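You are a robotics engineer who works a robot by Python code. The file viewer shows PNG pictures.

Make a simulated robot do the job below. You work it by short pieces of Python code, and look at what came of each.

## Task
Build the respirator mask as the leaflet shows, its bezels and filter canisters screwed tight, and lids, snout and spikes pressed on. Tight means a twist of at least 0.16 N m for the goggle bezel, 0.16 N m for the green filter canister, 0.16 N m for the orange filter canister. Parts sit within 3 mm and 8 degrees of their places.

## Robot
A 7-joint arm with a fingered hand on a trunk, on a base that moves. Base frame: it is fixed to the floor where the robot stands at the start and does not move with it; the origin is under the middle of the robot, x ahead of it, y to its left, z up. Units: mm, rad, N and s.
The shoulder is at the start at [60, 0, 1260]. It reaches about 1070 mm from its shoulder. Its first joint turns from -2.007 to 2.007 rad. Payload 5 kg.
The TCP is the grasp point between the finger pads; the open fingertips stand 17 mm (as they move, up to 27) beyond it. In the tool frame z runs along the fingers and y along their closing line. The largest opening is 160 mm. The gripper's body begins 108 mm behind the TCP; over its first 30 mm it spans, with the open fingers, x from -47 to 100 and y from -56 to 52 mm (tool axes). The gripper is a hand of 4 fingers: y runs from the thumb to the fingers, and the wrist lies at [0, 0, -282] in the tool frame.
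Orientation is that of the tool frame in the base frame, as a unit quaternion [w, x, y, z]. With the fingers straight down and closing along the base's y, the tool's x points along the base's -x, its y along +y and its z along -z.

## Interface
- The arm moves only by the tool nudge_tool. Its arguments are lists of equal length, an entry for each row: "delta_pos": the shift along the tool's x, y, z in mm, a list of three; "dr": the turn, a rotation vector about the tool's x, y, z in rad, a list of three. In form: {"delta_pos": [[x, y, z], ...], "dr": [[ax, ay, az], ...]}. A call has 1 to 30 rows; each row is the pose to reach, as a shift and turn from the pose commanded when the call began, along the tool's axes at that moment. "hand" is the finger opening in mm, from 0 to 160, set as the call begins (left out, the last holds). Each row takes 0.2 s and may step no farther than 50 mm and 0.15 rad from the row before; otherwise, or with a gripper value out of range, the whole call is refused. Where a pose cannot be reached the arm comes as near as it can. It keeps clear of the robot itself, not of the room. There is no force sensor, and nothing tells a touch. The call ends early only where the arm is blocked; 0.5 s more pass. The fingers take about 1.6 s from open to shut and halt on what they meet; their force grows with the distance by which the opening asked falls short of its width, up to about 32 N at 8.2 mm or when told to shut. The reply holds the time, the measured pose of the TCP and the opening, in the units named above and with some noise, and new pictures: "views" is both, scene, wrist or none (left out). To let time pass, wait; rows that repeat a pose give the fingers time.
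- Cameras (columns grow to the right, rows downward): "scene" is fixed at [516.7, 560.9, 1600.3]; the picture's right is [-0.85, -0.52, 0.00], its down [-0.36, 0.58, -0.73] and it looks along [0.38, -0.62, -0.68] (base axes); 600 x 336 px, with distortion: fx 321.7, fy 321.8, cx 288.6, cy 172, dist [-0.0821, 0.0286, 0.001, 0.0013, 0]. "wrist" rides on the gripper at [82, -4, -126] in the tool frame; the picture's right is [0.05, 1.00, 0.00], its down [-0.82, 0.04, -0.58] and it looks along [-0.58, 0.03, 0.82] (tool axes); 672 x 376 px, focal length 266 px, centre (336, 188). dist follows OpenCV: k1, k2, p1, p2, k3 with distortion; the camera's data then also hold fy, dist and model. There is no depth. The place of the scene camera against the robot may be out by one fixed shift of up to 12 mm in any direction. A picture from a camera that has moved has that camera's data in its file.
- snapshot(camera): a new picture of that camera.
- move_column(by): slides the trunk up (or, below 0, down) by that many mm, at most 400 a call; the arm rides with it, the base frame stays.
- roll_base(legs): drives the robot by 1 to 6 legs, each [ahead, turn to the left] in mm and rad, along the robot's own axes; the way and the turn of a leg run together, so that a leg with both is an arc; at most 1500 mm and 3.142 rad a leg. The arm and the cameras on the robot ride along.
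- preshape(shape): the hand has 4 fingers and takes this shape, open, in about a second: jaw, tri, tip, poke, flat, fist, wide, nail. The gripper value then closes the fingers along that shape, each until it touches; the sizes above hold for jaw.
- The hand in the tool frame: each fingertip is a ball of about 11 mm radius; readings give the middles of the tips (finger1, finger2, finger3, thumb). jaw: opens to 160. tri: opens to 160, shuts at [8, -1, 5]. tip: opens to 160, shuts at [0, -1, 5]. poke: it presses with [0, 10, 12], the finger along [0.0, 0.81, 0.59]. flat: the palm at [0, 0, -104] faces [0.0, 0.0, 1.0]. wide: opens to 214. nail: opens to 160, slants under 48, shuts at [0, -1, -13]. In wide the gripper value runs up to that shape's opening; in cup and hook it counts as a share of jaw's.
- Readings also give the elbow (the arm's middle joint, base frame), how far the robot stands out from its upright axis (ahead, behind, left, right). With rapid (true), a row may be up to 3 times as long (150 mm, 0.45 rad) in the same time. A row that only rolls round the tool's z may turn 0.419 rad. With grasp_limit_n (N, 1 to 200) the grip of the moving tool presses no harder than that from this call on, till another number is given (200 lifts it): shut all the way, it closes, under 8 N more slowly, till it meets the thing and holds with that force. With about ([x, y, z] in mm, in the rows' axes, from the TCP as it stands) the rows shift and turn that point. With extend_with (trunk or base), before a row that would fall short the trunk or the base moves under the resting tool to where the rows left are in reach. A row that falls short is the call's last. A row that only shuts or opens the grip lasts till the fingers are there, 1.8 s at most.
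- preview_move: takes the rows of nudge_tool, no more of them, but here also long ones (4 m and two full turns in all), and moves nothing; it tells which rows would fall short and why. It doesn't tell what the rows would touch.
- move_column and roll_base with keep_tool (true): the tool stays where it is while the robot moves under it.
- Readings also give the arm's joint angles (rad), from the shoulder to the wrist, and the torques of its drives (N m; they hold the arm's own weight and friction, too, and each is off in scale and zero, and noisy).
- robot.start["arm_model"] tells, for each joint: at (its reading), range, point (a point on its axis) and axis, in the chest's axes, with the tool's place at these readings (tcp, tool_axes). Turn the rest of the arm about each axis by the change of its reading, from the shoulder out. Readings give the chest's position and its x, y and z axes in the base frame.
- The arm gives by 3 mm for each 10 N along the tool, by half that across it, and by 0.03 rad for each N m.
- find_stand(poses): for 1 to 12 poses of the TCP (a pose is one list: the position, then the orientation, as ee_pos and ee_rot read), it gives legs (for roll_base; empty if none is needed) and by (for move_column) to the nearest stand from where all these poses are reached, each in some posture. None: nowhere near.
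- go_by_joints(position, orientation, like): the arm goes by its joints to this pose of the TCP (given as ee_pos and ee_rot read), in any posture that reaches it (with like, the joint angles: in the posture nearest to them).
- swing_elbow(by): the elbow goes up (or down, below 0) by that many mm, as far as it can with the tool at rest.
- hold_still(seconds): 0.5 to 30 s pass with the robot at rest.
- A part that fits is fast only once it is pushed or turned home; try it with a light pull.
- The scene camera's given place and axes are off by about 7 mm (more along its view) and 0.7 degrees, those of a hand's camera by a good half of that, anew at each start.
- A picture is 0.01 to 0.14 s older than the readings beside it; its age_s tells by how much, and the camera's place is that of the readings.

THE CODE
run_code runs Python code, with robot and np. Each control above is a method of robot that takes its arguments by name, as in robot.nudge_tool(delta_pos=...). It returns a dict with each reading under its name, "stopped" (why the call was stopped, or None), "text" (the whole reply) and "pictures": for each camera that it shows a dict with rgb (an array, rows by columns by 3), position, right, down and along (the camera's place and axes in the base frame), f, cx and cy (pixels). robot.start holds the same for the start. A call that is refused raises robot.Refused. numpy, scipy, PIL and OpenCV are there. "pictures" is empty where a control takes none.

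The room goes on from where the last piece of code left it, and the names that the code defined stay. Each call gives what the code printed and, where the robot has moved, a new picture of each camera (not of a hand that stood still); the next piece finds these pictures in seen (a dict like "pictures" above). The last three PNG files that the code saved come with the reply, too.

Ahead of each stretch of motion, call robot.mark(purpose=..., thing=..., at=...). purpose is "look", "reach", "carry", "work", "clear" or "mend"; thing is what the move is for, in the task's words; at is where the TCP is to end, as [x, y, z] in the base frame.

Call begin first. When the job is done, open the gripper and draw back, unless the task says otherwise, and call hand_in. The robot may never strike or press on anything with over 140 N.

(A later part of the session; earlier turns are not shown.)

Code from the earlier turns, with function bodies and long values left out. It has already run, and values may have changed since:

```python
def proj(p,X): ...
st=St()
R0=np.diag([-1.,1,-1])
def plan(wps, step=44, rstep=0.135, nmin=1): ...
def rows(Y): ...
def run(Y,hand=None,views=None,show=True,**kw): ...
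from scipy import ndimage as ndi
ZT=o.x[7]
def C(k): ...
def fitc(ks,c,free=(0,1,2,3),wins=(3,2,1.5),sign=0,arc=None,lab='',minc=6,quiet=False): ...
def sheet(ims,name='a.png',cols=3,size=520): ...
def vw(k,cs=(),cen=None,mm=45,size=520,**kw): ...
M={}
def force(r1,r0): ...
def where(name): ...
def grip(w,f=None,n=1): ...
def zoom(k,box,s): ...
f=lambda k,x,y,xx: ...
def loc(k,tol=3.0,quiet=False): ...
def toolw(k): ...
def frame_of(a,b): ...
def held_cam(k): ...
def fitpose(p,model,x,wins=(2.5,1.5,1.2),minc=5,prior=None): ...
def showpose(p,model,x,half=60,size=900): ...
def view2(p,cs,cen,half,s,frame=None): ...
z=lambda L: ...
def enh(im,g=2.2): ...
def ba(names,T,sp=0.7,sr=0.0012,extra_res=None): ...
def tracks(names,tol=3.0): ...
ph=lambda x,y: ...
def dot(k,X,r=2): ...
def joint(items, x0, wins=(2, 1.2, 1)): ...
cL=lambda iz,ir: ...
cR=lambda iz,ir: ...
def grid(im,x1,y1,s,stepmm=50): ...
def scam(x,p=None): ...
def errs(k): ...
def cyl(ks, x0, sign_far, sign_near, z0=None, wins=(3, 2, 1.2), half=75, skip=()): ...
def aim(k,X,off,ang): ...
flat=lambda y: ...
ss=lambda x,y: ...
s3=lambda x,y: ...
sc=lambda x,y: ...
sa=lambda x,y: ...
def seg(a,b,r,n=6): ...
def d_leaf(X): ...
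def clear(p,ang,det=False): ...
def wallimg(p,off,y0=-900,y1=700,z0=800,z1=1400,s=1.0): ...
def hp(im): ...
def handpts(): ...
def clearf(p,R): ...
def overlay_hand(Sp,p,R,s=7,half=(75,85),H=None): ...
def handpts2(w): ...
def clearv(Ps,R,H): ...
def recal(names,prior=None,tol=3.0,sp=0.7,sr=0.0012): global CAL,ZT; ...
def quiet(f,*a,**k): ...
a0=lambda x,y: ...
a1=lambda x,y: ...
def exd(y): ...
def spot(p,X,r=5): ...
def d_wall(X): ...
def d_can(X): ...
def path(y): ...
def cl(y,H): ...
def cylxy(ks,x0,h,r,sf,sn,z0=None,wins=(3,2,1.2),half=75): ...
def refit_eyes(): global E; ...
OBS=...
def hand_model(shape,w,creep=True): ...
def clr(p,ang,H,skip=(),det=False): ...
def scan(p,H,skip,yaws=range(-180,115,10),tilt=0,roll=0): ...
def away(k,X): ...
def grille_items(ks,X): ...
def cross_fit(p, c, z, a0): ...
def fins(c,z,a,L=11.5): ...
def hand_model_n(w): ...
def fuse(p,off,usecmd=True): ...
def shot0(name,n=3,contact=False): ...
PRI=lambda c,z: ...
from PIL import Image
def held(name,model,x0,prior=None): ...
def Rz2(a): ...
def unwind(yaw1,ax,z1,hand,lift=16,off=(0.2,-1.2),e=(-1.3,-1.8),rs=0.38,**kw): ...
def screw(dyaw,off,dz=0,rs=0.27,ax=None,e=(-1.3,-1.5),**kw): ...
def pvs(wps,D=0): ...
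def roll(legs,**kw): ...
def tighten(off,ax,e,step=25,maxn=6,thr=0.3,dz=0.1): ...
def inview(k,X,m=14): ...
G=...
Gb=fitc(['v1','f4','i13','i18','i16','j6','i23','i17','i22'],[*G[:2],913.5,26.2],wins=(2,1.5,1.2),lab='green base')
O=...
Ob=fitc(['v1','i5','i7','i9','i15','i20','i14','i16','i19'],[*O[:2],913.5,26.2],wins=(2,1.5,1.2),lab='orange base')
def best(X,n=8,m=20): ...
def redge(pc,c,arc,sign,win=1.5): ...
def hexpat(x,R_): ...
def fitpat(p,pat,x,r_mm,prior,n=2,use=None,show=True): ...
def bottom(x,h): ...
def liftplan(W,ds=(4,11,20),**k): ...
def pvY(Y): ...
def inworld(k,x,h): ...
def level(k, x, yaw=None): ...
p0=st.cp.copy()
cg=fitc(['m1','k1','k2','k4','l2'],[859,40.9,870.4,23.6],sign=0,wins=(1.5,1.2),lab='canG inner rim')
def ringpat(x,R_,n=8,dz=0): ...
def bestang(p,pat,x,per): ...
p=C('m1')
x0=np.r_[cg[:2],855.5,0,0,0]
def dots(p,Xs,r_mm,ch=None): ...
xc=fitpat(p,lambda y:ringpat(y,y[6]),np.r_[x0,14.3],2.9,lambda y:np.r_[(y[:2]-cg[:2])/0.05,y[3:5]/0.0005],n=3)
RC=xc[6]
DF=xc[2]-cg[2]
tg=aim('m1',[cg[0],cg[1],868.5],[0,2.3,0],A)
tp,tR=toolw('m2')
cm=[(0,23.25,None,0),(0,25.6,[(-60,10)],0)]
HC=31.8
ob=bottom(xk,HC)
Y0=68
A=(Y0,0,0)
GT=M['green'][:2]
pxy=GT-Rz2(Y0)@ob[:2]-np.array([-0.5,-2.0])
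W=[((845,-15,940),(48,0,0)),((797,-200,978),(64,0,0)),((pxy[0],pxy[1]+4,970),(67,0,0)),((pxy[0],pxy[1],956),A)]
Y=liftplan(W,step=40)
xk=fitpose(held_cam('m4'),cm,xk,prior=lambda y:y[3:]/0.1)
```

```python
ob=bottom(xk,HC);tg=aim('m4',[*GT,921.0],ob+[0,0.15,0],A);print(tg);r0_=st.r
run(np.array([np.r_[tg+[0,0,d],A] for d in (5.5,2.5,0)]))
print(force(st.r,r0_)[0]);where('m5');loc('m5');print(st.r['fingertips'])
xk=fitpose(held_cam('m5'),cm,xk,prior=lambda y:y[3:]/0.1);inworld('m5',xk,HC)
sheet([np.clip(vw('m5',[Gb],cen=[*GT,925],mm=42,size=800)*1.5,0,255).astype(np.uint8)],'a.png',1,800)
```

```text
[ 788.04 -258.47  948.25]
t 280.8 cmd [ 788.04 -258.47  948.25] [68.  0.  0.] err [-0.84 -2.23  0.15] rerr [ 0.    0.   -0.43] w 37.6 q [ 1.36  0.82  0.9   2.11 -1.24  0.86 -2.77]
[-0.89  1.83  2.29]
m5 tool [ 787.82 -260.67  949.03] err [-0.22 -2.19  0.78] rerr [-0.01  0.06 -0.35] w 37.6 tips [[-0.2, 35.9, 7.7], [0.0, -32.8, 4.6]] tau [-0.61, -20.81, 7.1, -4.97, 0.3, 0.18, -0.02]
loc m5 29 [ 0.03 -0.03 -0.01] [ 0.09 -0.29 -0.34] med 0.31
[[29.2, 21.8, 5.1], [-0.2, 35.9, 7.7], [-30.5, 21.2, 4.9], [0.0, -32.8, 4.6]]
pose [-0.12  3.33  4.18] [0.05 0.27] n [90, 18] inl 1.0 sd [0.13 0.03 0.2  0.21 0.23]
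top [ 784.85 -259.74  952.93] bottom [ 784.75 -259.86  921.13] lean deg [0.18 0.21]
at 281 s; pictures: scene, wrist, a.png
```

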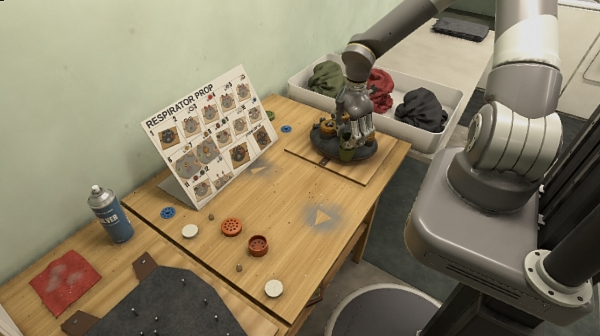

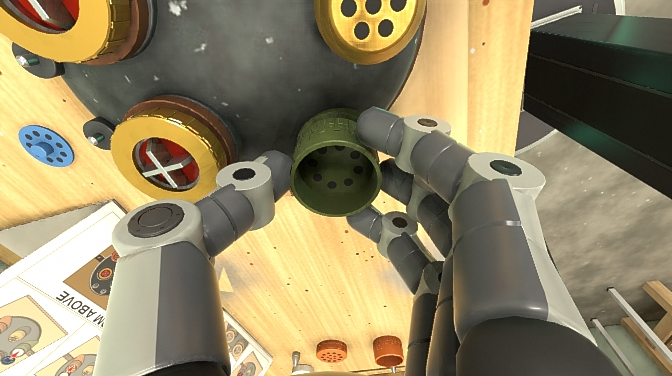

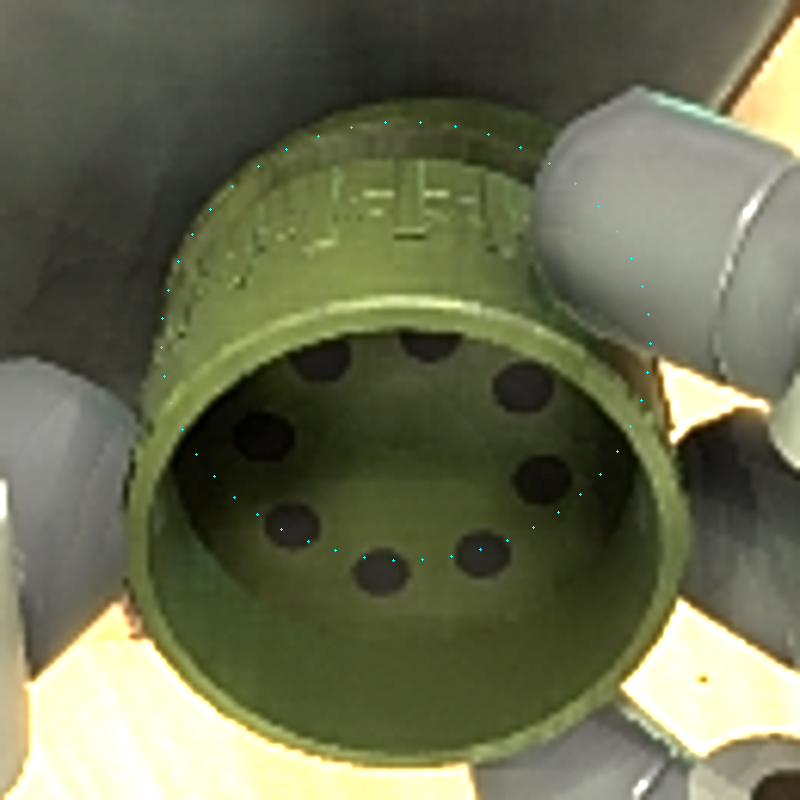

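```python
robot.mark(purpose='work',thing='green filter canister',at=[785,-260,943])
AX_G=np.array([784.85,-259.8]);EE=(-0.4,-2.1)
screw(160,[-0.1,3.6],2.0,ax=AX_G,e=EE,rs=0.3)
print(force(st.r,r0_));xk,Xk=held('m6',cm,xk);print(st.r['fingertips'])
a_=np.radians(np.arange(1,18)*15.);print(robot.preview_move(delta_pos=[[0,0,0]]*17,dr=[[0,0,float(a)] for a in a_])['text'])
Image.fromarray(zoom('m6',(240,80,420,240),6)).save('a.png')
```

```text
t 283.3 cmd [ 781.65 -257.67  946.25] [-92.   0.   0.] err [-0.65 -2.13  1.85] rerr [-0.16  0.16  0.06] w 36.6 q [ 1.03  0.62  0.48  2.12 -0.73  0.61 -0.24]
(array([-2.71, -1.47, -0.77]), array([ 0.21, -0.43, -3.92,  0.6 ,  0.18,  0.44,  0.01]))
m6 tool [ 780.7  -259.98  947.32] err [-0.95 -2.31  1.07] rerr [-0.04  0.01  0.12] w 36.6 tips [[0.3, 36.8, 7.1], [0.5, -31.1, 4.4]] tau [-0.79, -21.24, 2.43, -5.0, 0.03, 0.43, 0.01]
pose [-0.04  3.97  4.27] [-0.01  0.16] n [90, 17] inl 0.96 sd [0.12 0.03 0.18 0.19 0.21]
tool [ 780.83 -259.84  947.48] part at [ 784.8  -259.92  951.76]
[[29.2, 21.8, 5.1], [0.3, 36.8, 7.1], [-30.5, 21.2, 4.9], [0.5, -31.1, 4.4]]
every row is in reach
fingertips at the last pose, as now bent (base frame): [[747.0, -245.0, 943.0], [773.0, -224.0, 941.0], [805.0, -233.0, 943.0], [788.0, -291.0, 944.0]]
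at 283 s; pictures: scene, wrist, a.png
```

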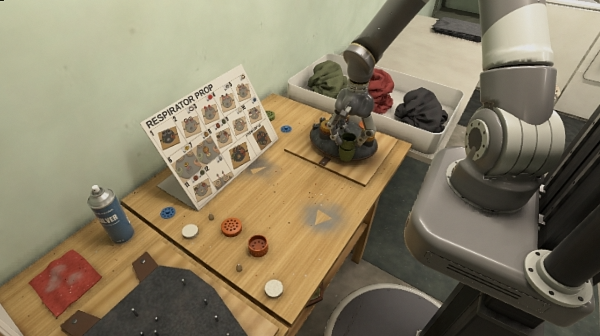

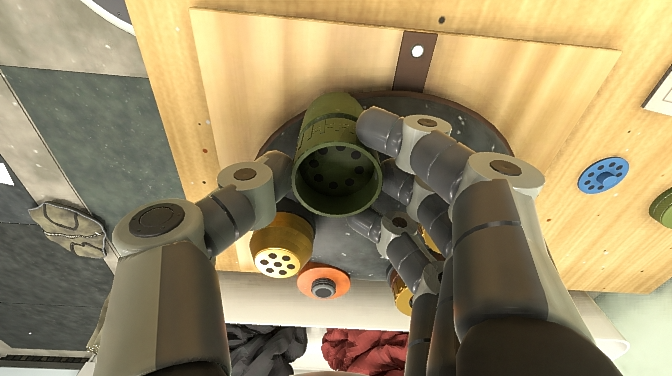

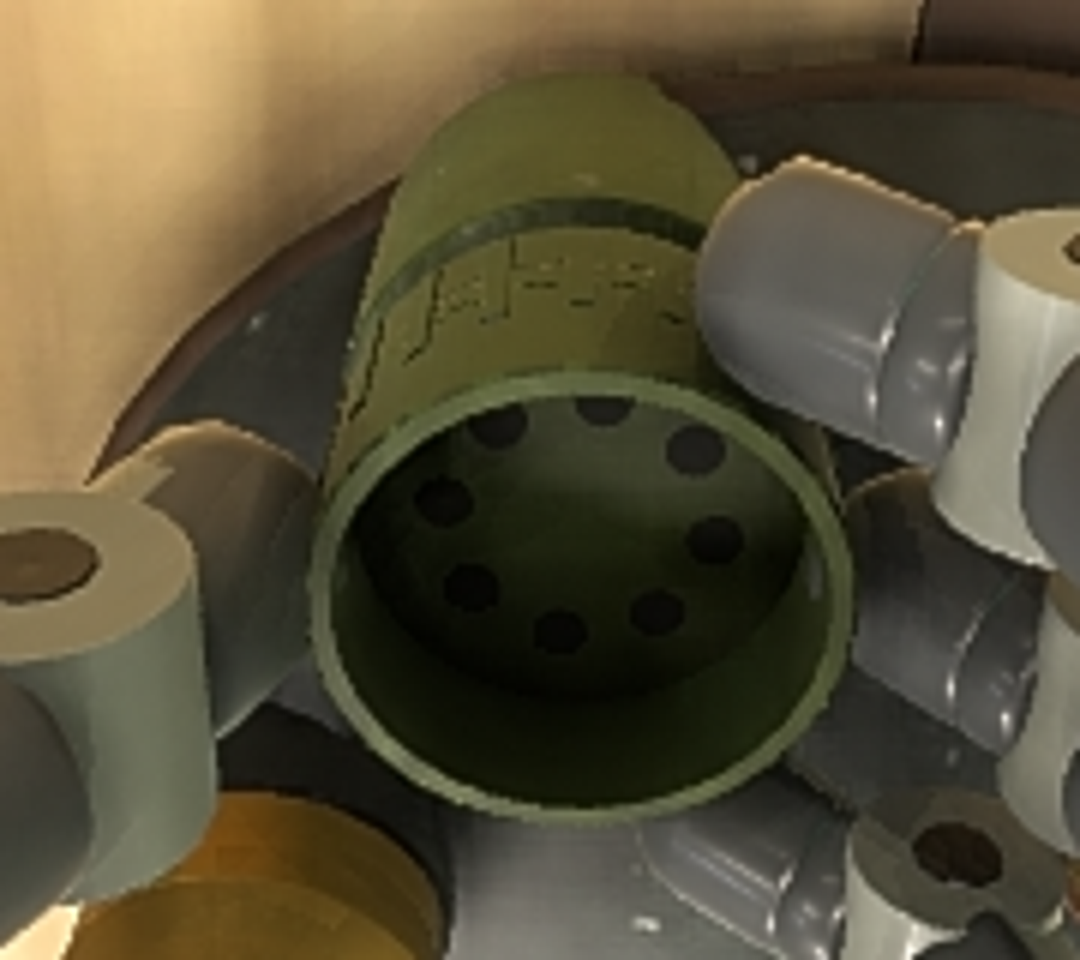

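```python
screw(248,[-0.05,3.9],1.6,ax=AX_G,e=(-0.7,-2.1),rs=0.3)
xk,Xk=held('m7',cm,xk,prior=lambda y:y[3:]/0.003);print(st.r['fingertips'])
assert abs(st.r['joint torques'][6])<0.2 and not st.r['stopped']
unwind(68,AX_G,Xk[2]-4.2-0.7,63,lift=15,off=(-0.2,2.3),e=(-0.3,-2.2))
r0_=st.r
xk,Xk=held('m8',cm,[-0.2,2.3,4,0,0],prior=lambda y:y[3:]/0.003);print(st.r['fingertips'])
Image.fromarray(zoom('m8',(200,80,440,240),5)).save('a.png')
```

```text
t 286.8 cmd [ 786.93 -261.35  944.65] [-340.    0.    0.] err [-2.03 -2.15  1.35] rerr [0.11 0.02 0.15] w 36.0 q [-0.02  0.73 -0.74  2.1   0.66  0.74  2.84]
m7 tool [ 785.62 -263.54  945.76] err [-1.31 -2.19  1.1 ] rerr [0.1  0.07 0.11] w 36.0 tips [[0.3, 36.8, 7.1], [0.5, -31.1, 4.4]] tau [-0.02, -21.68, -6.55, -6.63, -0.11, -0.11, -0.02]
pose [-0.21  4.12  4.1 ] [-0.    0.02] n [88, 15] inl 0.95 sd [0.09 0.03 0.13 0.05 0.06]
tool [ 786.43 -263.32  946.14] part at [ 784.81 -259.53  950.25]
[[29.2, 21.8, 5.1], [0.3, 36.8, 7.1], [-29.3, 20.0, 4.9], [0.5, -31.1, 4.4]]
26
t 293.2 cmd [ 787.36 -258.28  945.35] [68.  0.  0.] err [-0.76 -2.62  2.35] rerr [-0.29  0.22 -0.02] w 62.6 q [ 1.26  0.74  0.77  2.1  -1.08  0.76 -2.83]
m8 tool [ 787.12 -261.04  947.02] err [-0.24 -2.77  1.66] rerr [-0.12  0.24 -0.09] w 62.6 tips [[0.1, 42.1, 5.6], [-0.1, -43.9, 3.6]] tau [-0.52, -21.67, 5.36, -5.66, -0.05, 0.0, 0.03]
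pose [0.54 2.69 3.55] [0.   0.01] n [90, 18] inl 1.0 sd [0.08 0.03 0.12 0.05 0.05]
tool [ 787.02 -261.22  947.06] part at [ 784.74 -259.7   950.61]
[[29.4, 41.7, 6.4], [0.1, 42.1, 5.6], [-30.1, 41.7, 5.7], [-0.1, -43.9, 3.6]]
at 293 s; pictures: scene, wrist, a.png
```

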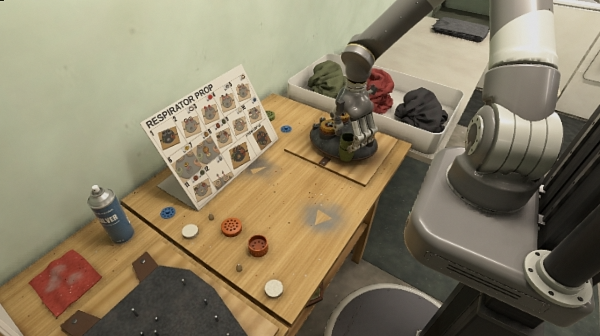

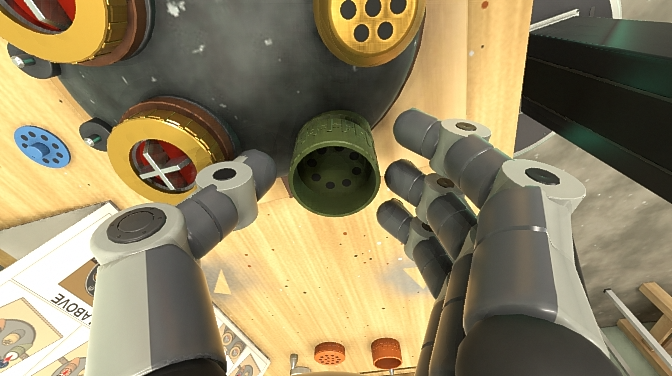

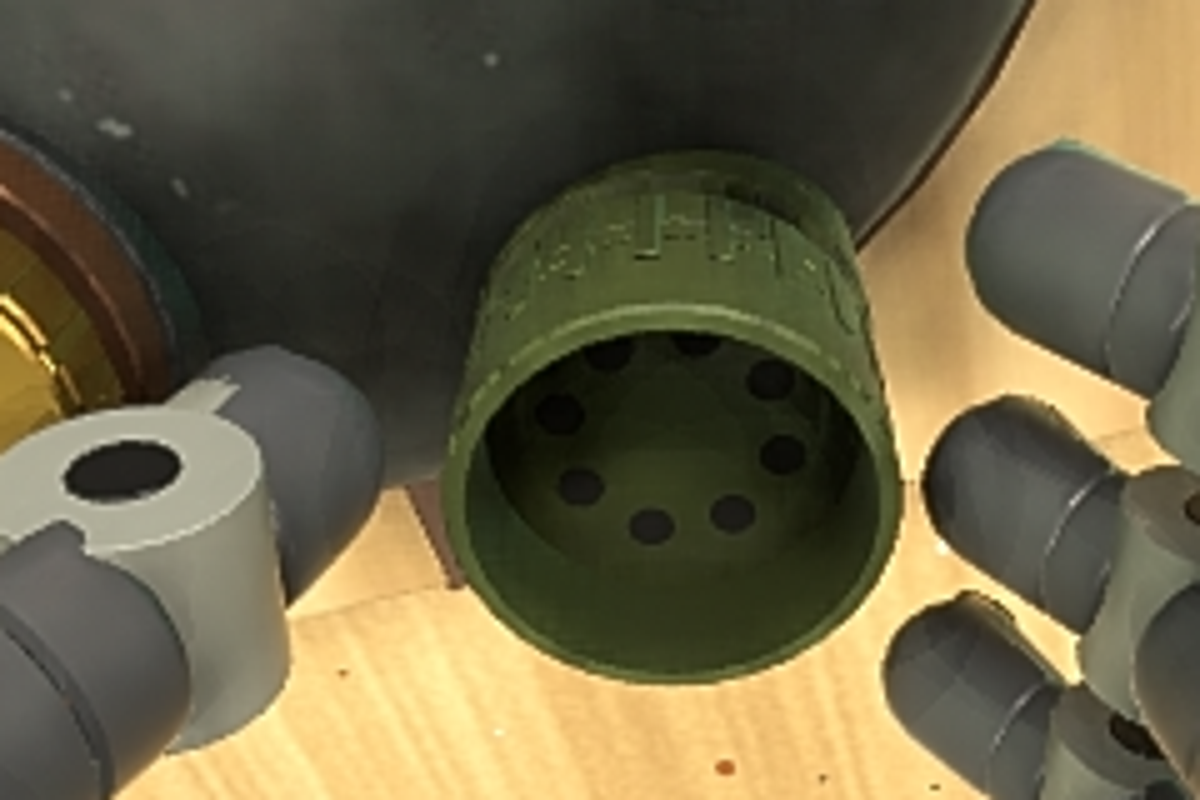

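```python
grip(12,12,n=3)
screw(290,[0.1,3.9],1.8,ax=AX_G,e=(-0.6,-2.2),rs=0.3);print(st.r['joint torques'])
if abs(st.r['joint torques'][6])<0.2:
    screw(118,[0.1,4.0],0.7,ax=AX_G,e=(-0.8,-2.1),rs=0.3)
xk,Xk=held('m9',cm,xk+[0,1.3,0,0,0],prior=lambda y:y[3:]/0.003);print(st.r['fingertips'])
if abs(st.r['joint torques'][6])<0.2 and not st.r['stopped']:
    unwind(68,AX_G,Xk[2]-4.2-1.2,63,lift=17,off=(-0.2,2.3),e=(-0.3,-2.6))
    xk,Xk=held('m10',cm,[-0.2,2.3,4,0,0],prior=lambda y:y[3:]/0.003);print(st.r['fingertips'])
    Image.fromarray(zoom('m10',(200,80,440,240),5)).save('a.png')
```

```text
grip t 294.7 w 37.8 tips [[0.2, 37.2, 6.8], [-0.2, -31.3, 4.1]]
t 298.7 cmd [ 788.13 -254.77  943.55] [-222.    0.    0.] err [-0.43 -3.13  2.15] rerr [-0.08 -0.21 -0.2 ] w 37.5 q [ 0.35  0.59 -0.28  2.11  0.2   0.55  1.27]
[1.25, -22.28, -4.45, -7.5, -0.51, -0.6, -0.01]
t 300.7 cmd [ 786.92 -261.49  942.85] [-340.    0.    0.] err [ 0.58 -2.81  0.75] rerr [-0.11 -0.02 -0.19] w 37.9 q [-0.07  0.77 -0.8   2.1   0.72  0.78  2.78]
m9 tool [ 786.6  -263.99  943.72] err [-0.33 -2.49  0.87] rerr [-0.06 -0.03 -0.27] w 37.9 tips [[0.0, 38.2, 7.4], [-0.2, -31.3, 4.1]] tau [-1.12, -20.79, -6.32, -6.14, 0.29, 0.07, -0.02]
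pose [0.09 5.38 3.85] [-0.    0.01] n [89, 18] inl 0.96 sd [0.09 0.03 0.13 0.05 0.05]
tool [ 786.56 -264.55  944.15] part at [ 784.82 -259.46  947.99]
[[30.2, 21.0, 3.7], [0.0, 38.2, 7.4], [-30.2, 21.8, 4.7], [-0.2, -31.3, 4.1]]
26
t 307.2 cmd [ 787.36 -257.88  942.59] [68.  0.  0.] err [-0.36 -2.32  1.71] rerr [-0.19  0.29 -0.27] w 62.4 q [ 1.23  0.73  0.73  2.11 -1.05  0.74 -2.83]
m10 tool [ 787.25 -259.96  943.64] err [-0.11 -2.08  1.05] rerr [-0.15  0.25 -0.32] w 62.4 tips [[-0.2, 41.1, 6.7], [0.3, -43.9, 4.4]] tau [-0.9, -21.77, 4.69, -5.93, -0.18, -0.02, 0.03]
pose [-0.48  2.18  4.5 ] [-0.  0.] n [88, 18] inl 0.99 sd [0.08 0.03 0.12 0.05 0.05]
tool [ 787.02 -260.14  943.83] part at [ 784.85 -259.74  948.33]
[[30.4, 42.2, 6.0], [-0.2, 41.1, 6.7], [-30.0, 42.0, 6.0], [0.3, -43.9, 4.4]]
at 307 s; pictures: scene, wrist, a.png
```

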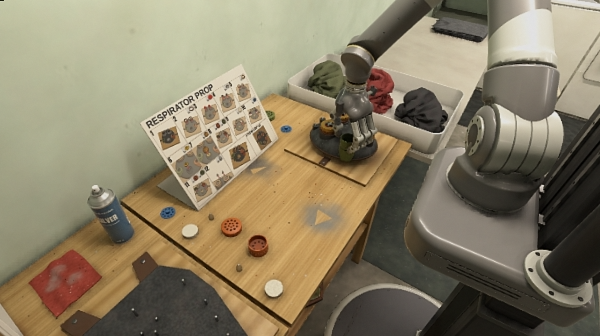

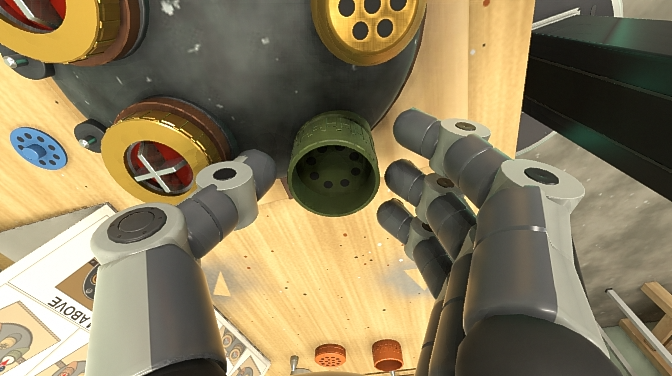

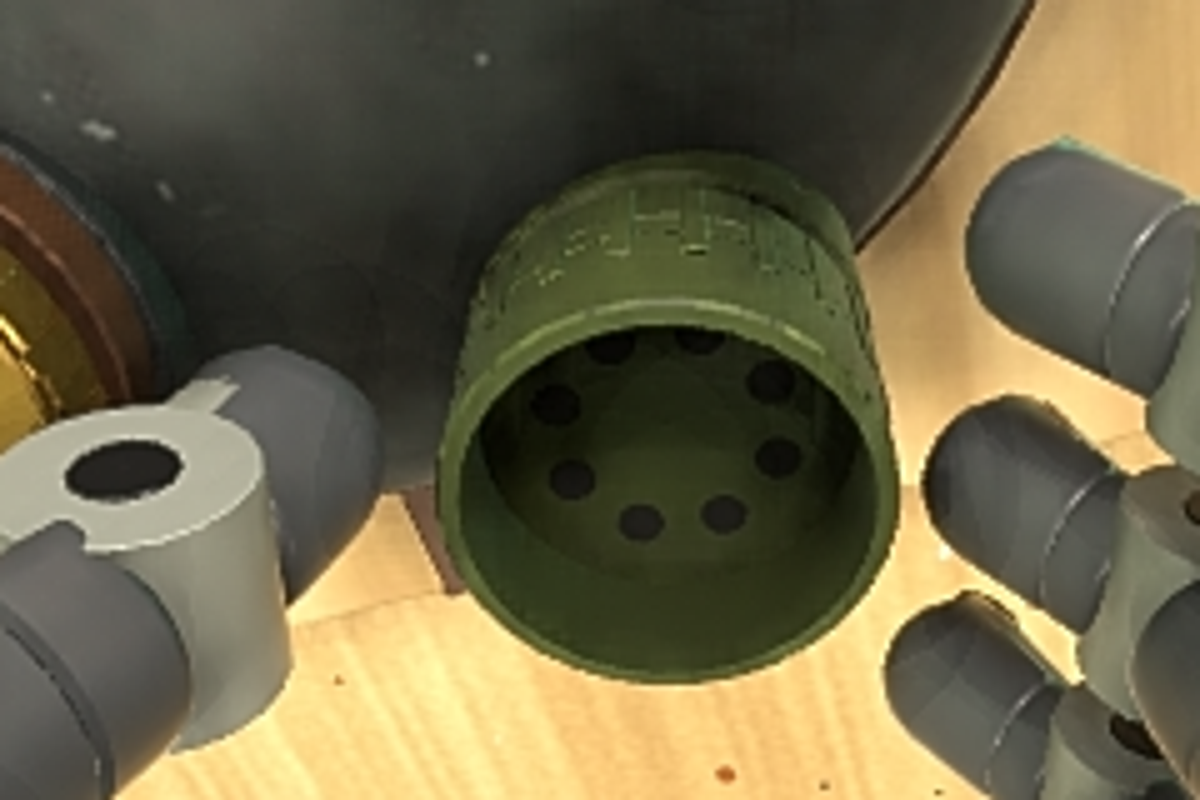

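```python
grip(12,13,n=3)
screw(235,[0,4.0],1.3,ax=AX_G,e=(-0.5,-2.2),rs=0.3)
tighten([0,4.2],AX_G,(-0.5,-2.3),step=34,maxn=5,thr=0.28,dz=0.15)
xk,Xk=held('m11',cm,xk+[0.8,2,-0.3,0,0],prior=lambda y:y[3:]/0.003);print(st.r['fingertips'])
Image.fromarray(zoom('m11',(200,80,440,240),5)).save('a.png')
```

```text
grip t 308.5 w 37.8 tips [[0.3, 36.2, 6.7], [0.4, -33.1, 5.1]]
t 311.9 cmd [ 784.45 -253.7   941.29] [-167.    0.    0.] err [-1.15 -3.1   0.11] rerr [-0.11 -0.01 -0.37] w 38.2 q [ 0.49  0.58 -0.13  2.12  0.02  0.52  0.48]
yaw -167 tau7 0.03 lag -0.37
yaw -201 tau7 0.27 lag 0.38
yaw -235 tau7 0.21 lag 0.33
yaw -269 tau7 0.23 lag 0.3
yaw -303 tau7 0.28 lag 0.39
yaw -337 tau7 0.45
m11 tool [ 786.75 -264.13  941.77] err [-0.24 -2.76  1.23] rerr [-0.04  0.23  0.3 ] w 34.4 tips [[-0.4, 37.5, 7.0], [-0.5, -31.5, 4.3]] tau [0.03, -20.91, -7.45, -5.38, 0.29, 0.62, 0.45]
pose [-0.08  4.49  4.62] [-0.01  0.01] n [89, 18] inl 0.98 sd [0.08 0.03 0.12 0.05 0.05]
tool [ 786.63 -263.66  942.14] part at [ 784.78 -259.58  946.77]
[[30.2, 20.4, 5.1], [-0.4, 37.5, 7.0], [-30.4, 20.9, 5.0], [-0.5, -31.5, 4.3]]
at 318 s; pictures: scene, wrist, a.png
```

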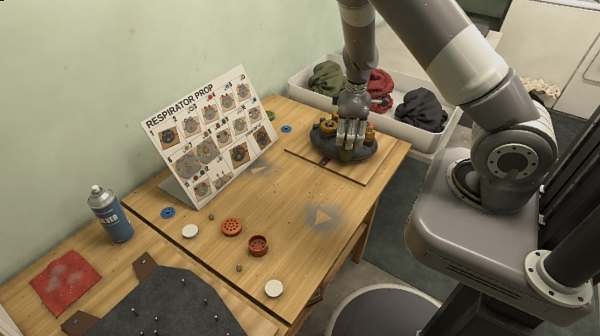

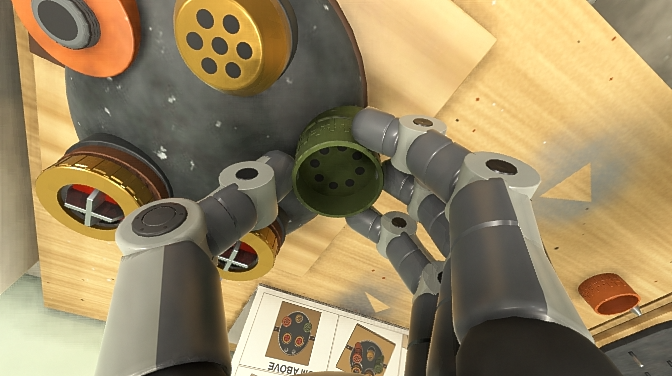

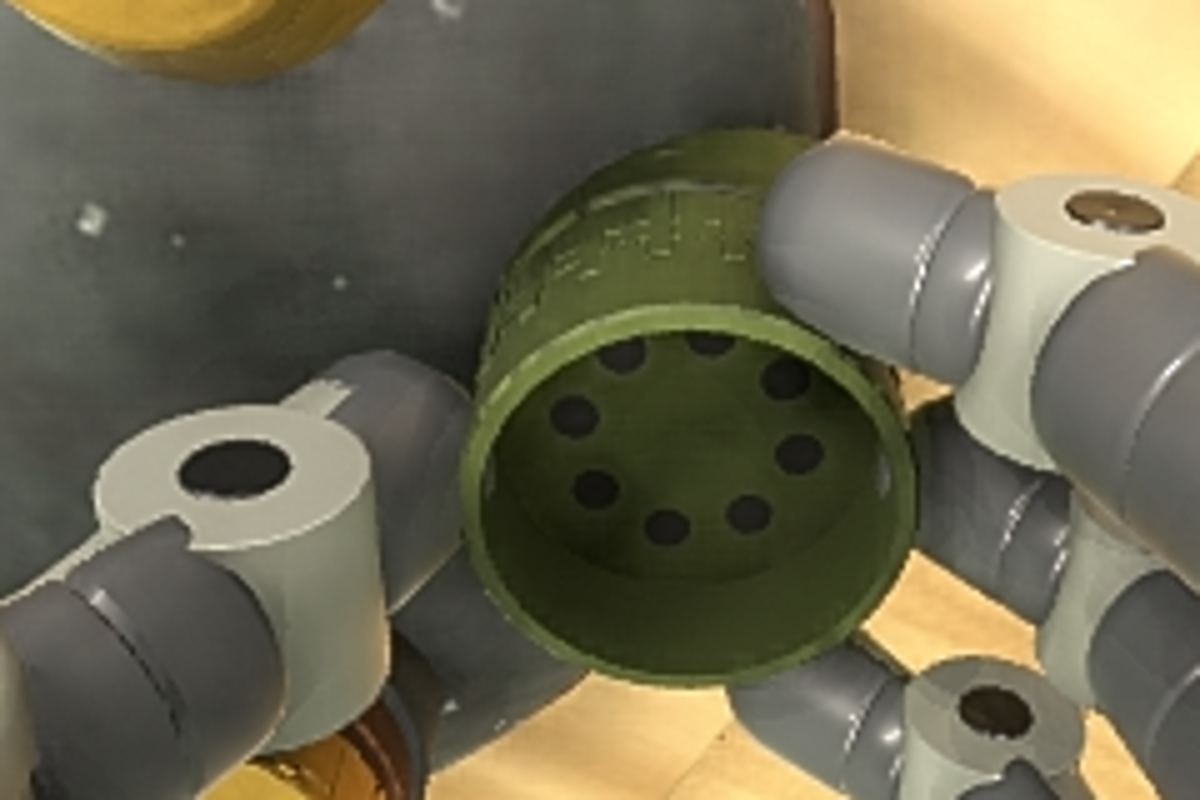

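```python
OBS['canG']=(784.85,-259.8,26,947)
robot.mark(purpose='clear',thing='green filter canister',at=[787,-261,975])
p0=st.cp.copy();y0=st.ang[0]
run(np.array([np.r_[p0+[0,0,d],y0+a,0,0] for d,a in ((0,0),(0,0),(8,0),(24,2),(38,9))]),hand=66,grasp_limit_n=200,show=False)
robot.mark(purpose='reach',thing='orange filter canister',at=[840,183,868])
A=(55,0,0)
W=[((800,-170,992),(-230,0,0)),((830,110,965),(5,0,0)),((842,184,912),A)]
Y=plan(W,step=40,rstep=0.31);print(len(Y))
dp,_=rows(Y);t=robot.preview_move(delta_pos=dp,dr=[[0,0,float(-np.radians(y[3]-st.ang[0]))] for y in Y])['text'];print(t)
assert 'every row' in t
run(Y,hand=70,rapid=True)
where('n1');loc('n1')
co=fitc(['n1'],[840,183.1,cg[2],cg[3]],free=(0,1),wins=(2,1.2),lab='canO')
sheet([vw('n1',[co,[*co[:3],25.6]],cen=[*co[:2],862],mm=38,size=700)],'a.png',1,700)
```

```text
23
every row is in reach
fingertips at the last pose, as now bent (base frame): [[789.0, 182.0, 907.0], [807.0, 206.0, 906.0], [824.0, 231.0, 907.0], [879.0, 156.0, 908.0]]
t 325.5 cmd [842. 184. 912.] [55.  0.  0.] err [ 0.7 -2.2  0.4] rerr [-0.26 -0.    0.03] w 68.9 q [ 0.07  0.76  0.55  2.06 -0.94  0.63 -1.64]
n1 tool [842.89 181.72 912.36] err [ 0.89 -2.28  0.36] rerr [-0.31  0.07  0.06] w 68.9 tips [[-0.7, 45.0, 6.3], [0.1, -47.0, 5.2]] tau [-0.22, -23.18, 3.67, -5.76, 0.04, 0.01, 0.01]
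loc n1 14 [0.02 0.01 0.01] [ 0.08 -0.03 -0.05] med 0.18
canO [839.97 183.46 872.47  23.25] n [72] inl 1.0 med 0.06
at 325 s; pictures: scene, wrist, a.png
```

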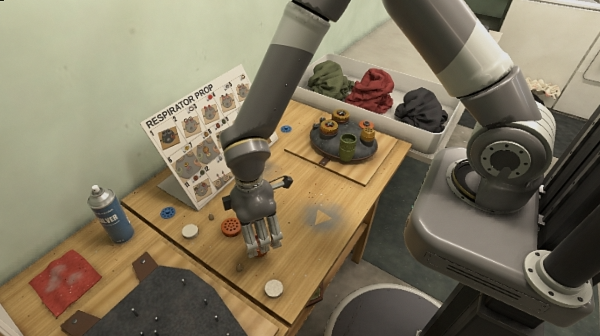

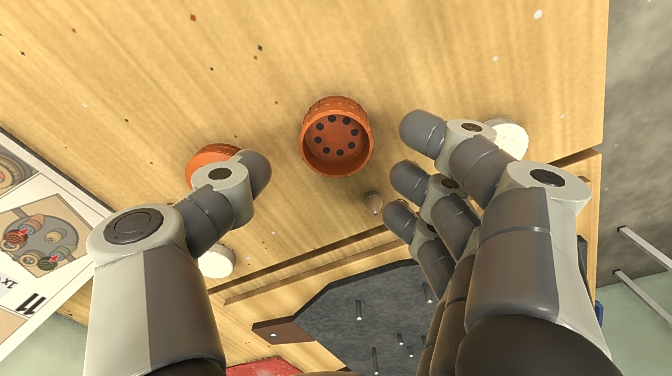

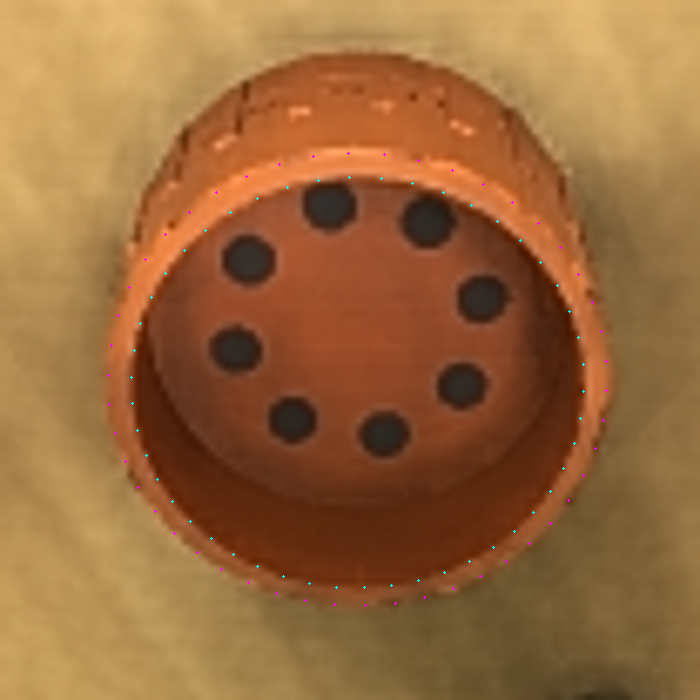

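```python
tg=aim('n1',[co[0],co[1],868.5],[0,2.3,0],A);print(tg)
run(np.array([np.r_[tg+[0,0,d],A] for d in (33,18,6,0)]))
where('n2');loc('n2');tp,tR=toolw('n2')
xk=fitpose(held_cam('n2'),cm,np.r_[R0@tR.T@(co[:3]-tp),0,0],prior=lambda y:y[3:]/0.003)
assert np.hypot(xk[0],xk[1]-2.3)<1.8
grip(12,12,n=4);shot0('n3');print(st.r['fingertips'])
xk=fitpose(held_cam('n3'),cm,xk+[0,1.3,0,0,0],prior=lambda y:y[3:]/0.1)
assert 30<st.w<48 and abs(xk[2]-4)<2
ob=bottom(xk,HC);OT=M['orange'][:2]
pxy=OT-Rz2(55)@ob[:2]-np.array([-0.6,-2.2])
robot.mark(purpose='carry',thing='orange filter canister',at=[pxy[0],pxy[1],946])
W=[((830,125,940),A),((802,-170,1000),A),((pxy[0]+3,pxy[1]+35,997),A),((pxy[0],pxy[1]+1,975),A),((pxy[0],pxy[1],956),A)]
Y=liftplan(W,step=42);assert pvY(Y)
HK={'can':np.array([[0,3.5,2,26.]])}
print(min((clr(y[:3],y[3:],HK,skip=('canO','studO')) for y in Y)))
run(Y)
where('n4');loc('n4');print(st.r['fingertips'])
xk=fitpose(held_cam('n4'),cm,xk,prior=lambda y:y[3:]/0.1);inworld('n4',xk,HC)
sheet([vw('n4',[Ob,[*O[:3],12]],cen=[*OT,925],mm=42,size=800)],'a.png',1,800)
```

```text
[840.92 184.39 868.17]
t 326.7 cmd [840.92 184.39 868.17] [55.  0.  0.] err [-0.22 -1.59  0.63] rerr [-0.26 -0.   -0.08] w 68.9 q [ 0.02  0.85  0.49  2.04 -1.03  0.56 -1.53]
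n2 tool [840.99 182.6  868.89] err [ 0.07 -1.79  0.73] rerr [-0.24  0.12 -0.08] w 68.9 tips [[-0.7, 45.0, 6.3], [0.1, -47.0, 5.2]] tau [-1.01, -24.44, 3.71, -4.73, -0.1, -0.05, 0.05]
loc n2 11 [ 0.05 -0.04  0.05] [0.17 0.02 0.02] med 0.24
pose [-0.26  1.38  3.71] [0.01 0.  ] n [90, 18] inl 0.96 sd [0.08 0.03 0.12 0.05 0.05]
grip t 328.1 w 36.5 tips [[-0.6, 37.3, 6.9], [0.2, -30.8, 4.1]]
[[30.5, 23.2, 5.1], [-0.6, 37.3, 6.9], [-30.5, 22.4, 5.6], [0.2, -30.8, 4.1]]
pose [-3.32  3.38  7.99] [3.5  1.48] n [65, 17] inl 0.67 sd [0.23 0.06 0.37 0.39 0.38]
Traceback (most recent call last):
  File "code159", line 8, in <module>
    assert 30<st.w<48 and abs(xk[2]-4)<2
           ^^^^^^^^^^^^^^^^^^^^^^^^^^^^^
AssertionError
at 328 s; pictures: scene, wrist
```

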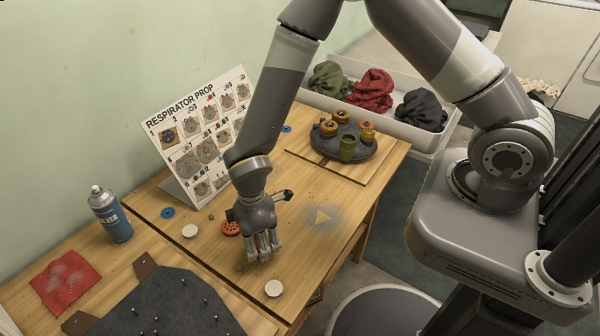

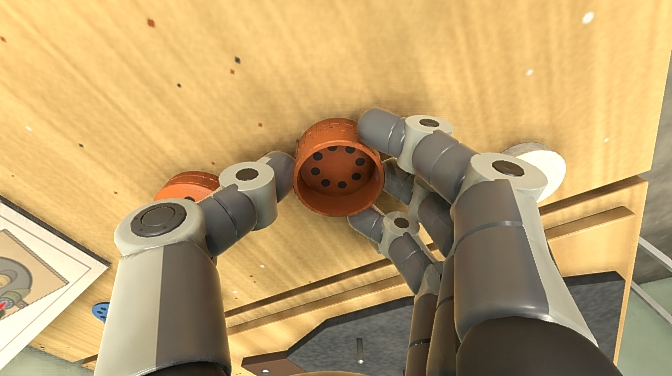

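```python
def robustpose(cam,model,x0,prior,dxs=(-1.2,0,1.2),dys=(-1.5,0,1.5),**kw):
    import io,contextlib,re
    best=None
    for dx in dxs:
        for dy in dys:
            f_=io.StringIO()
            with contextlib.redirect_stdout(f_):
                try: x=fitpose(cam,model,np.array(x0,float)+[dx,dy,0,0,0],prior=prior,**kw)
                except Exception: continue
            t=f_.getvalue();n=sum(eval(re.search(r'n (\[[^\]]*\])',t).group(1)));inl=float(re.search(r'inl ([\d.]+)',t).group(1))
            if best is None or n*inl>best[0]: best=(n*inl,x,t)
    print(best[2].strip());return best[1]
xk=robustpose(held_cam('n3'),cm,[-0.2,4,4,0,0],lambda y:y[3:]/0.1)
assert 30<st.w<48 and abs(xk[2]-4)<2
ob=bottom(xk,HC);OT=M['orange'][:2]
pxy=OT-Rz2(55)@ob[:2]-np.array([-0.6,-2.2])
robot.mark(purpose='carry',thing='orange filter canister',at=[pxy[0],pxy[1],946])
W=[((830,125,940),A),((802,-170,1000),A),((pxy[0]+3,pxy[1]+35,997),A),((pxy[0],pxy[1]+1,975),A),((pxy[0],pxy[1],956),A)]
Y=liftplan(W,step=42);assert pvY(Y)
HK={'can':np.array([[0,3.5,2,26.]])}
print(min((clr(y[:3],y[3:],HK,skip=('canO','studO')) for y in Y[3:])))
run(Y)
where('n4');loc('n4');print(st.r['fingertips'])
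xk=robustpose(held_cam('n4'),cm,xk,lambda y:y[3:]/0.1);inworld('n4',xk,HC)
sheet([vw('n4',[Ob,[*O[:3],12]],cen=[*OT,925],mm=42,size=800)],'a.png',1,800)
```

```text
pose [-0.15  5.14  4.07] [-2.11  0.17] n [84, 18] inl 0.99 sd [0.13 0.03 0.21 0.22 0.24]
20 every row is in reach
(23.5, 'can-snout_k')
t 332.6 cmd [ 779.22 -409.18  956.  ] [55.  0.  0.] err [ 0.08 -2.22  1.7 ] rerr [-0.15  0.05 -0.08] w 36.6 q [ 1.49  0.94  0.88  1.79 -1.21  1.04 -2.98]
n4 tool [ 779.14 -411.18  957.4 ] err [-0.08 -2.    1.4 ] rerr [-0.08  0.02 -0.03] w 36.6 tips [[-0.6, 37.3, 6.9], [0.2, -30.8, 4.1]] tau [-0.3, -25.15, 7.71, -6.38, -0.01, 0.02, 0.03]
loc n4 15 [-0.02  0.02 -0.03] [ 0.13 -0.45 -0.1 ] med 0.4
[[30.5, 22.2, 4.8], [-0.6, 37.3, 6.9], [-30.5, 22.4, 5.6], [0.2, -30.8, 4.1]]
pose [0.03 4.73 4.16] [-2.02  0.07] n [90, 18] inl 0.97 sd [0.12 0.03 0.19 0.2  0.22]
top [ 775.41 -408.95  961.42] bottom [ 776.28 -409.68  929.64] lean deg [-1.57  1.32]
at 333 s; pictures: scene, wrist, a.png
```

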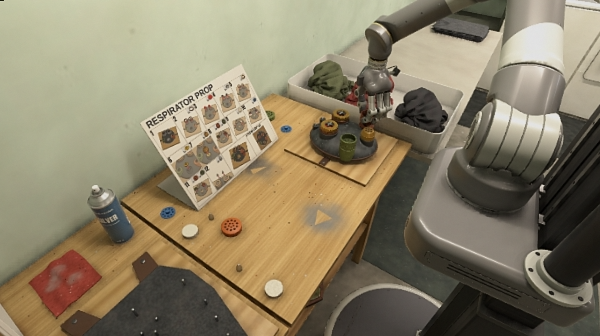

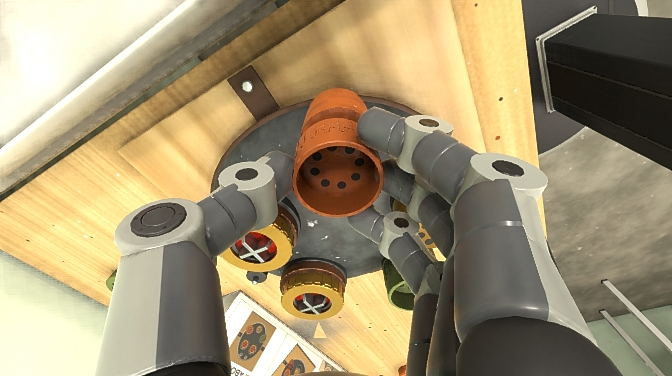

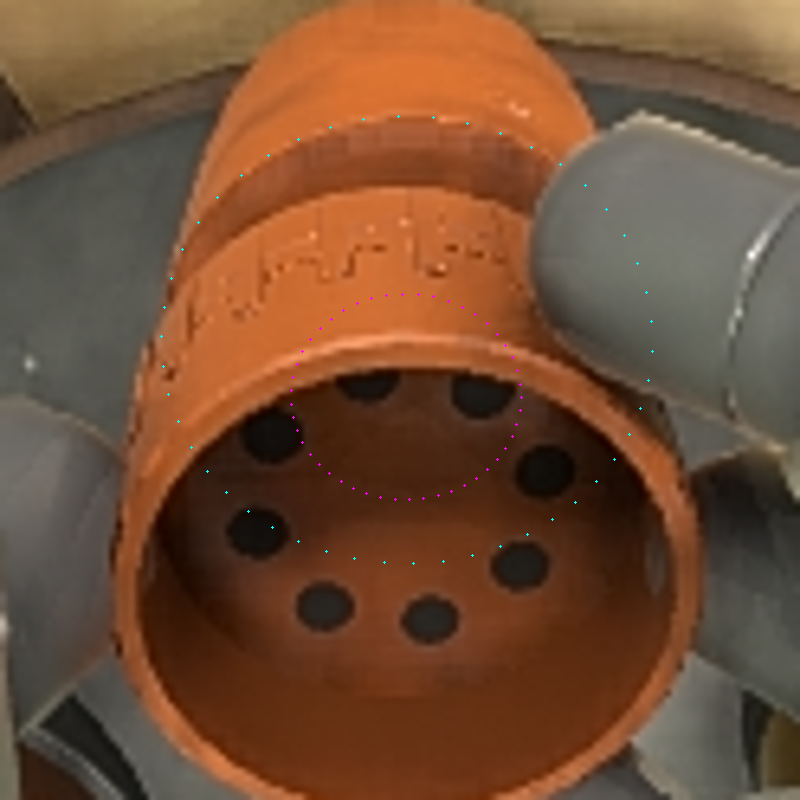

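```python
ob=bottom(xk,HC);tg=aim('n4',[*OT,920.8],ob+[0,0.2,0],A);print(tg);r0_=st.r
run(np.array([np.r_[tg+[0,0,d],A] for d in (6,2.5,0)]))
print(force(st.r,r0_)[0]);where('n5');loc('n5');print(st.r['fingertips'])
xk=robustpose(held_cam('n5'),cm,xk,lambda y:y[3:]/0.1);inworld('n5',xk,HC)
def jaw_model(w):
    H=hand_model('tip',w);f2=H['f2']
    H['f1']=f2+[30,0,0,0];H['f3']=f2+[-30,0,0,0];return H
OBS.pop('snout_k',None)
OBS['snout']=(744.2,-332.4,24,936.6);OBS['snout_a']=(744.2,-332.4,22.2,941);OBS['snout_b']=(744.2,-332.4,19.7,946);OBS['snout_c']=(744.2,-332.4,17.3,950.7)
OBS['canO']=(775.2,-409.3,26,947)
HJ=jaw_model(63)
print([(y,clr((*(OT-Rz2(y)@np.array([0,2.3])),944),(y,0,0),HJ,skip=('canO','studO'))) for y in range(20,65,5)])
print([(y,clr((*(OT-Rz2(y)@np.array([0,4.5])),944),(y,0,0),HJ,skip=('canO','studO'))) for y in range(-360,-140,15)])
a_=np.radians(np.arange(1,27)*15.3);print(robot.preview_move(delta_pos=[[0,0,0]]*26,dr=[[0,0,float(a)] for a in a_])['text'])
```

```text
[ 778.32 -408.91  947.16]
t 333.4 cmd [ 778.32 -408.91  947.16] [55.  0.  0.] err [ 0.18 -2.39  2.04] rerr [-0.05  0.1   0.03] w 36.4 q [ 1.49  0.95  0.87  1.79 -1.22  1.02 -2.97]
[ 0.35 -0.23 -0.53]
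n5 tool [ 778.39 -411.36  948.68] err [ 0.07 -2.45  1.52] rerr [-0.17  0.22 -0.09] w 36.4 tips [[0.3, 35.9, 7.2], [0.1, -31.8, 4.7]] tau [-0.87, -24.73, 7.58, -6.97, -0.04, -0.03, -0.03]
loc n5 13 [ 0.01 -0.05  0.02] [-0.03 -0.3   0.57] med 0.28
[[30.5, 22.2, 4.8], [0.3, 35.9, 7.2], [-30.5, 22.4, 5.6], [0.1, -31.8, 4.7]]
pose [-0.05  4.    3.9 ] [0.01 0.2 ] n [90, 18] inl 0.98 sd [0.12 0.03 0.19 0.21 0.22]
top [ 775.15 -409.35  953.2 ] bottom [ 774.99 -409.53  921.41] lean deg [0.3  0.31]
[(20, (2.4, 'f2-snout_c')), (25, (2.5, 'f2-snout_c')), (30, (3.5, 'f2-snout_c')), (35, (2.6, 'f3-snout_c')), (40, (0.1, 'f3-snout_c')), (45, (-1.8, 'f3-snout_c')), (50, (-2.8, 'f3-snout_c')), (55, (-2.6, 'f3-snout_c')), (60, (-2.0, 'f3-snout_a'))]
[(-360, (0.0, 'f1-snout_c')), (-345, (4.8, 'f2-snout_c')), (-330, (5.1, 'f2-snout_c')), (-315, (-0.2, 'f3-snout_c')), (-300, (-0.6, 'f3-snout_a')), (-285, (3.7, 'f3-snout')), (-270, (7.4, 'th-neckR')), (-255, (3.6, 'th-neckR')), (-240, (6.7, 'th-neckR')), (-225, (15.0, 'th-ringR')), (-210, (25.9, 'th-ringR')), (-195, (16.8, 'th-snout')), (-180, (6.1, 'th-snout')), (-165, (-0.4, 'th-snout')), (-150, (-0.1, 'th-snout'))]
every row is in reach
fingertips at the last pose, as now bent (base frame): [[742.0, -399.0, 944.0], [767.0, -377.0, 942.0], [800.0, -381.0, 944.0], [787.0, -442.0, 945.0]]
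at 333 s; pictures: scene, wrist
```

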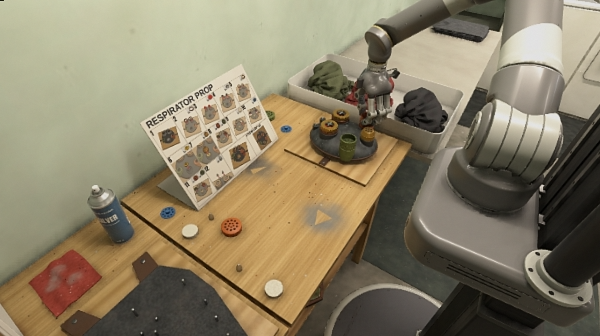

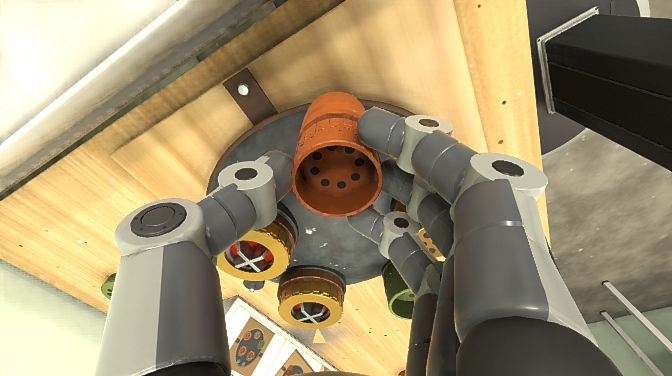

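```python
robot.mark(purpose='work',thing='orange filter canister',at=[775,-409,944])
AX_O=np.array([775.15,-409.35])
screw(395,[0,4.1],3.0,ax=AX_O,e=(-0.4,-2.4),rs=0.3)
xk,Xk=held('n6',cm,xk,prior=lambda y:y[3:]/0.003);print(st.r['fingertips'])
assert abs(st.r['joint torques'][6])<0.2 and not st.r['stopped'] and 949<Xk[2]<951.6
unwind(30,AX_O,Xk[2]-2.5-1.3,62,lift=15,off=(-0.2,2.3),e=(-0.2,-2.5))
xk,Xk=held('n7',cm,[-0.2,2.3,2.5,0,0],prior=lambda y:y[3:]/0.003);print(st.r['fingertips'])
Image.fromarray(zoom('n7',(200,80,440,280),5)).save('a.png')
```

```text
t 338.7 cmd [ 776.95 -410.8   944.16] [-340.    0.    0.] err [-2.45 -2.4   2.84] rerr [ 0.02 -0.11 -0.08] w 36.2 q [ 0.41  0.81 -0.56  1.79  0.4   0.85  2.82]
n6 tool [ 775.87 -413.32  946.03] err [-1.08 -2.52  1.87] rerr [ 0.19 -0.    0.08] w 36.2 tips [[-0.3, 37.3, 7.0], [0.1, -31.8, 4.7]] tau [-0.98, -23.82, -6.1, -7.37, -0.08, 0.01, 0.05]
pose [0.17 4.18 3.94] [-0.01  0.02] n [90, 18] inl 0.98 sd [0.08 0.03 0.12 0.05 0.06]
tool [ 776.37 -413.22  946.62] part at [ 775.09 -409.25  950.57]
[[30.5, 22.2, 4.8], [-0.3, 37.3, 7.0], [-30.5, 22.4, 5.6], [0.1, -31.8, 4.7]]
24
t 344.8 cmd [ 776.67 -408.74  946.77] [30.  0.  0.] err [ 0.43 -2.76  3.23] rerr [-0.11 -0.03 -0.09] w 62.3 q [ 1.42  0.89  0.76  1.8  -1.08  0.94 -2.58]
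n7 tool [ 776.8 -411.1  948.6] err [ 0.13 -2.36  1.83] rerr [-0.06 -0.06 -0.1 ] w 62.3 tips [[0.4, 41.5, 7.0], [-0.1, -43.5, 4.4]] tau [-0.6, -25.73, 6.35, -6.82, -0.07, -0.01, 0.03]
pose [-0.32  2.55  1.91] [0.   0.01] n [90, 18] inl 0.99 sd [0.08 0.03 0.12 0.05 0.05]
tool [ 776.65 -411.27  948.58] part at [ 775.1  -409.22  950.48]
[[30.1, 41.2, 6.1], [0.4, 41.5, 7.0], [-29.9, 42.7, 7.2], [-0.1, -43.5, 4.4]]
at 345 s; pictures: scene, wrist, a.png
```

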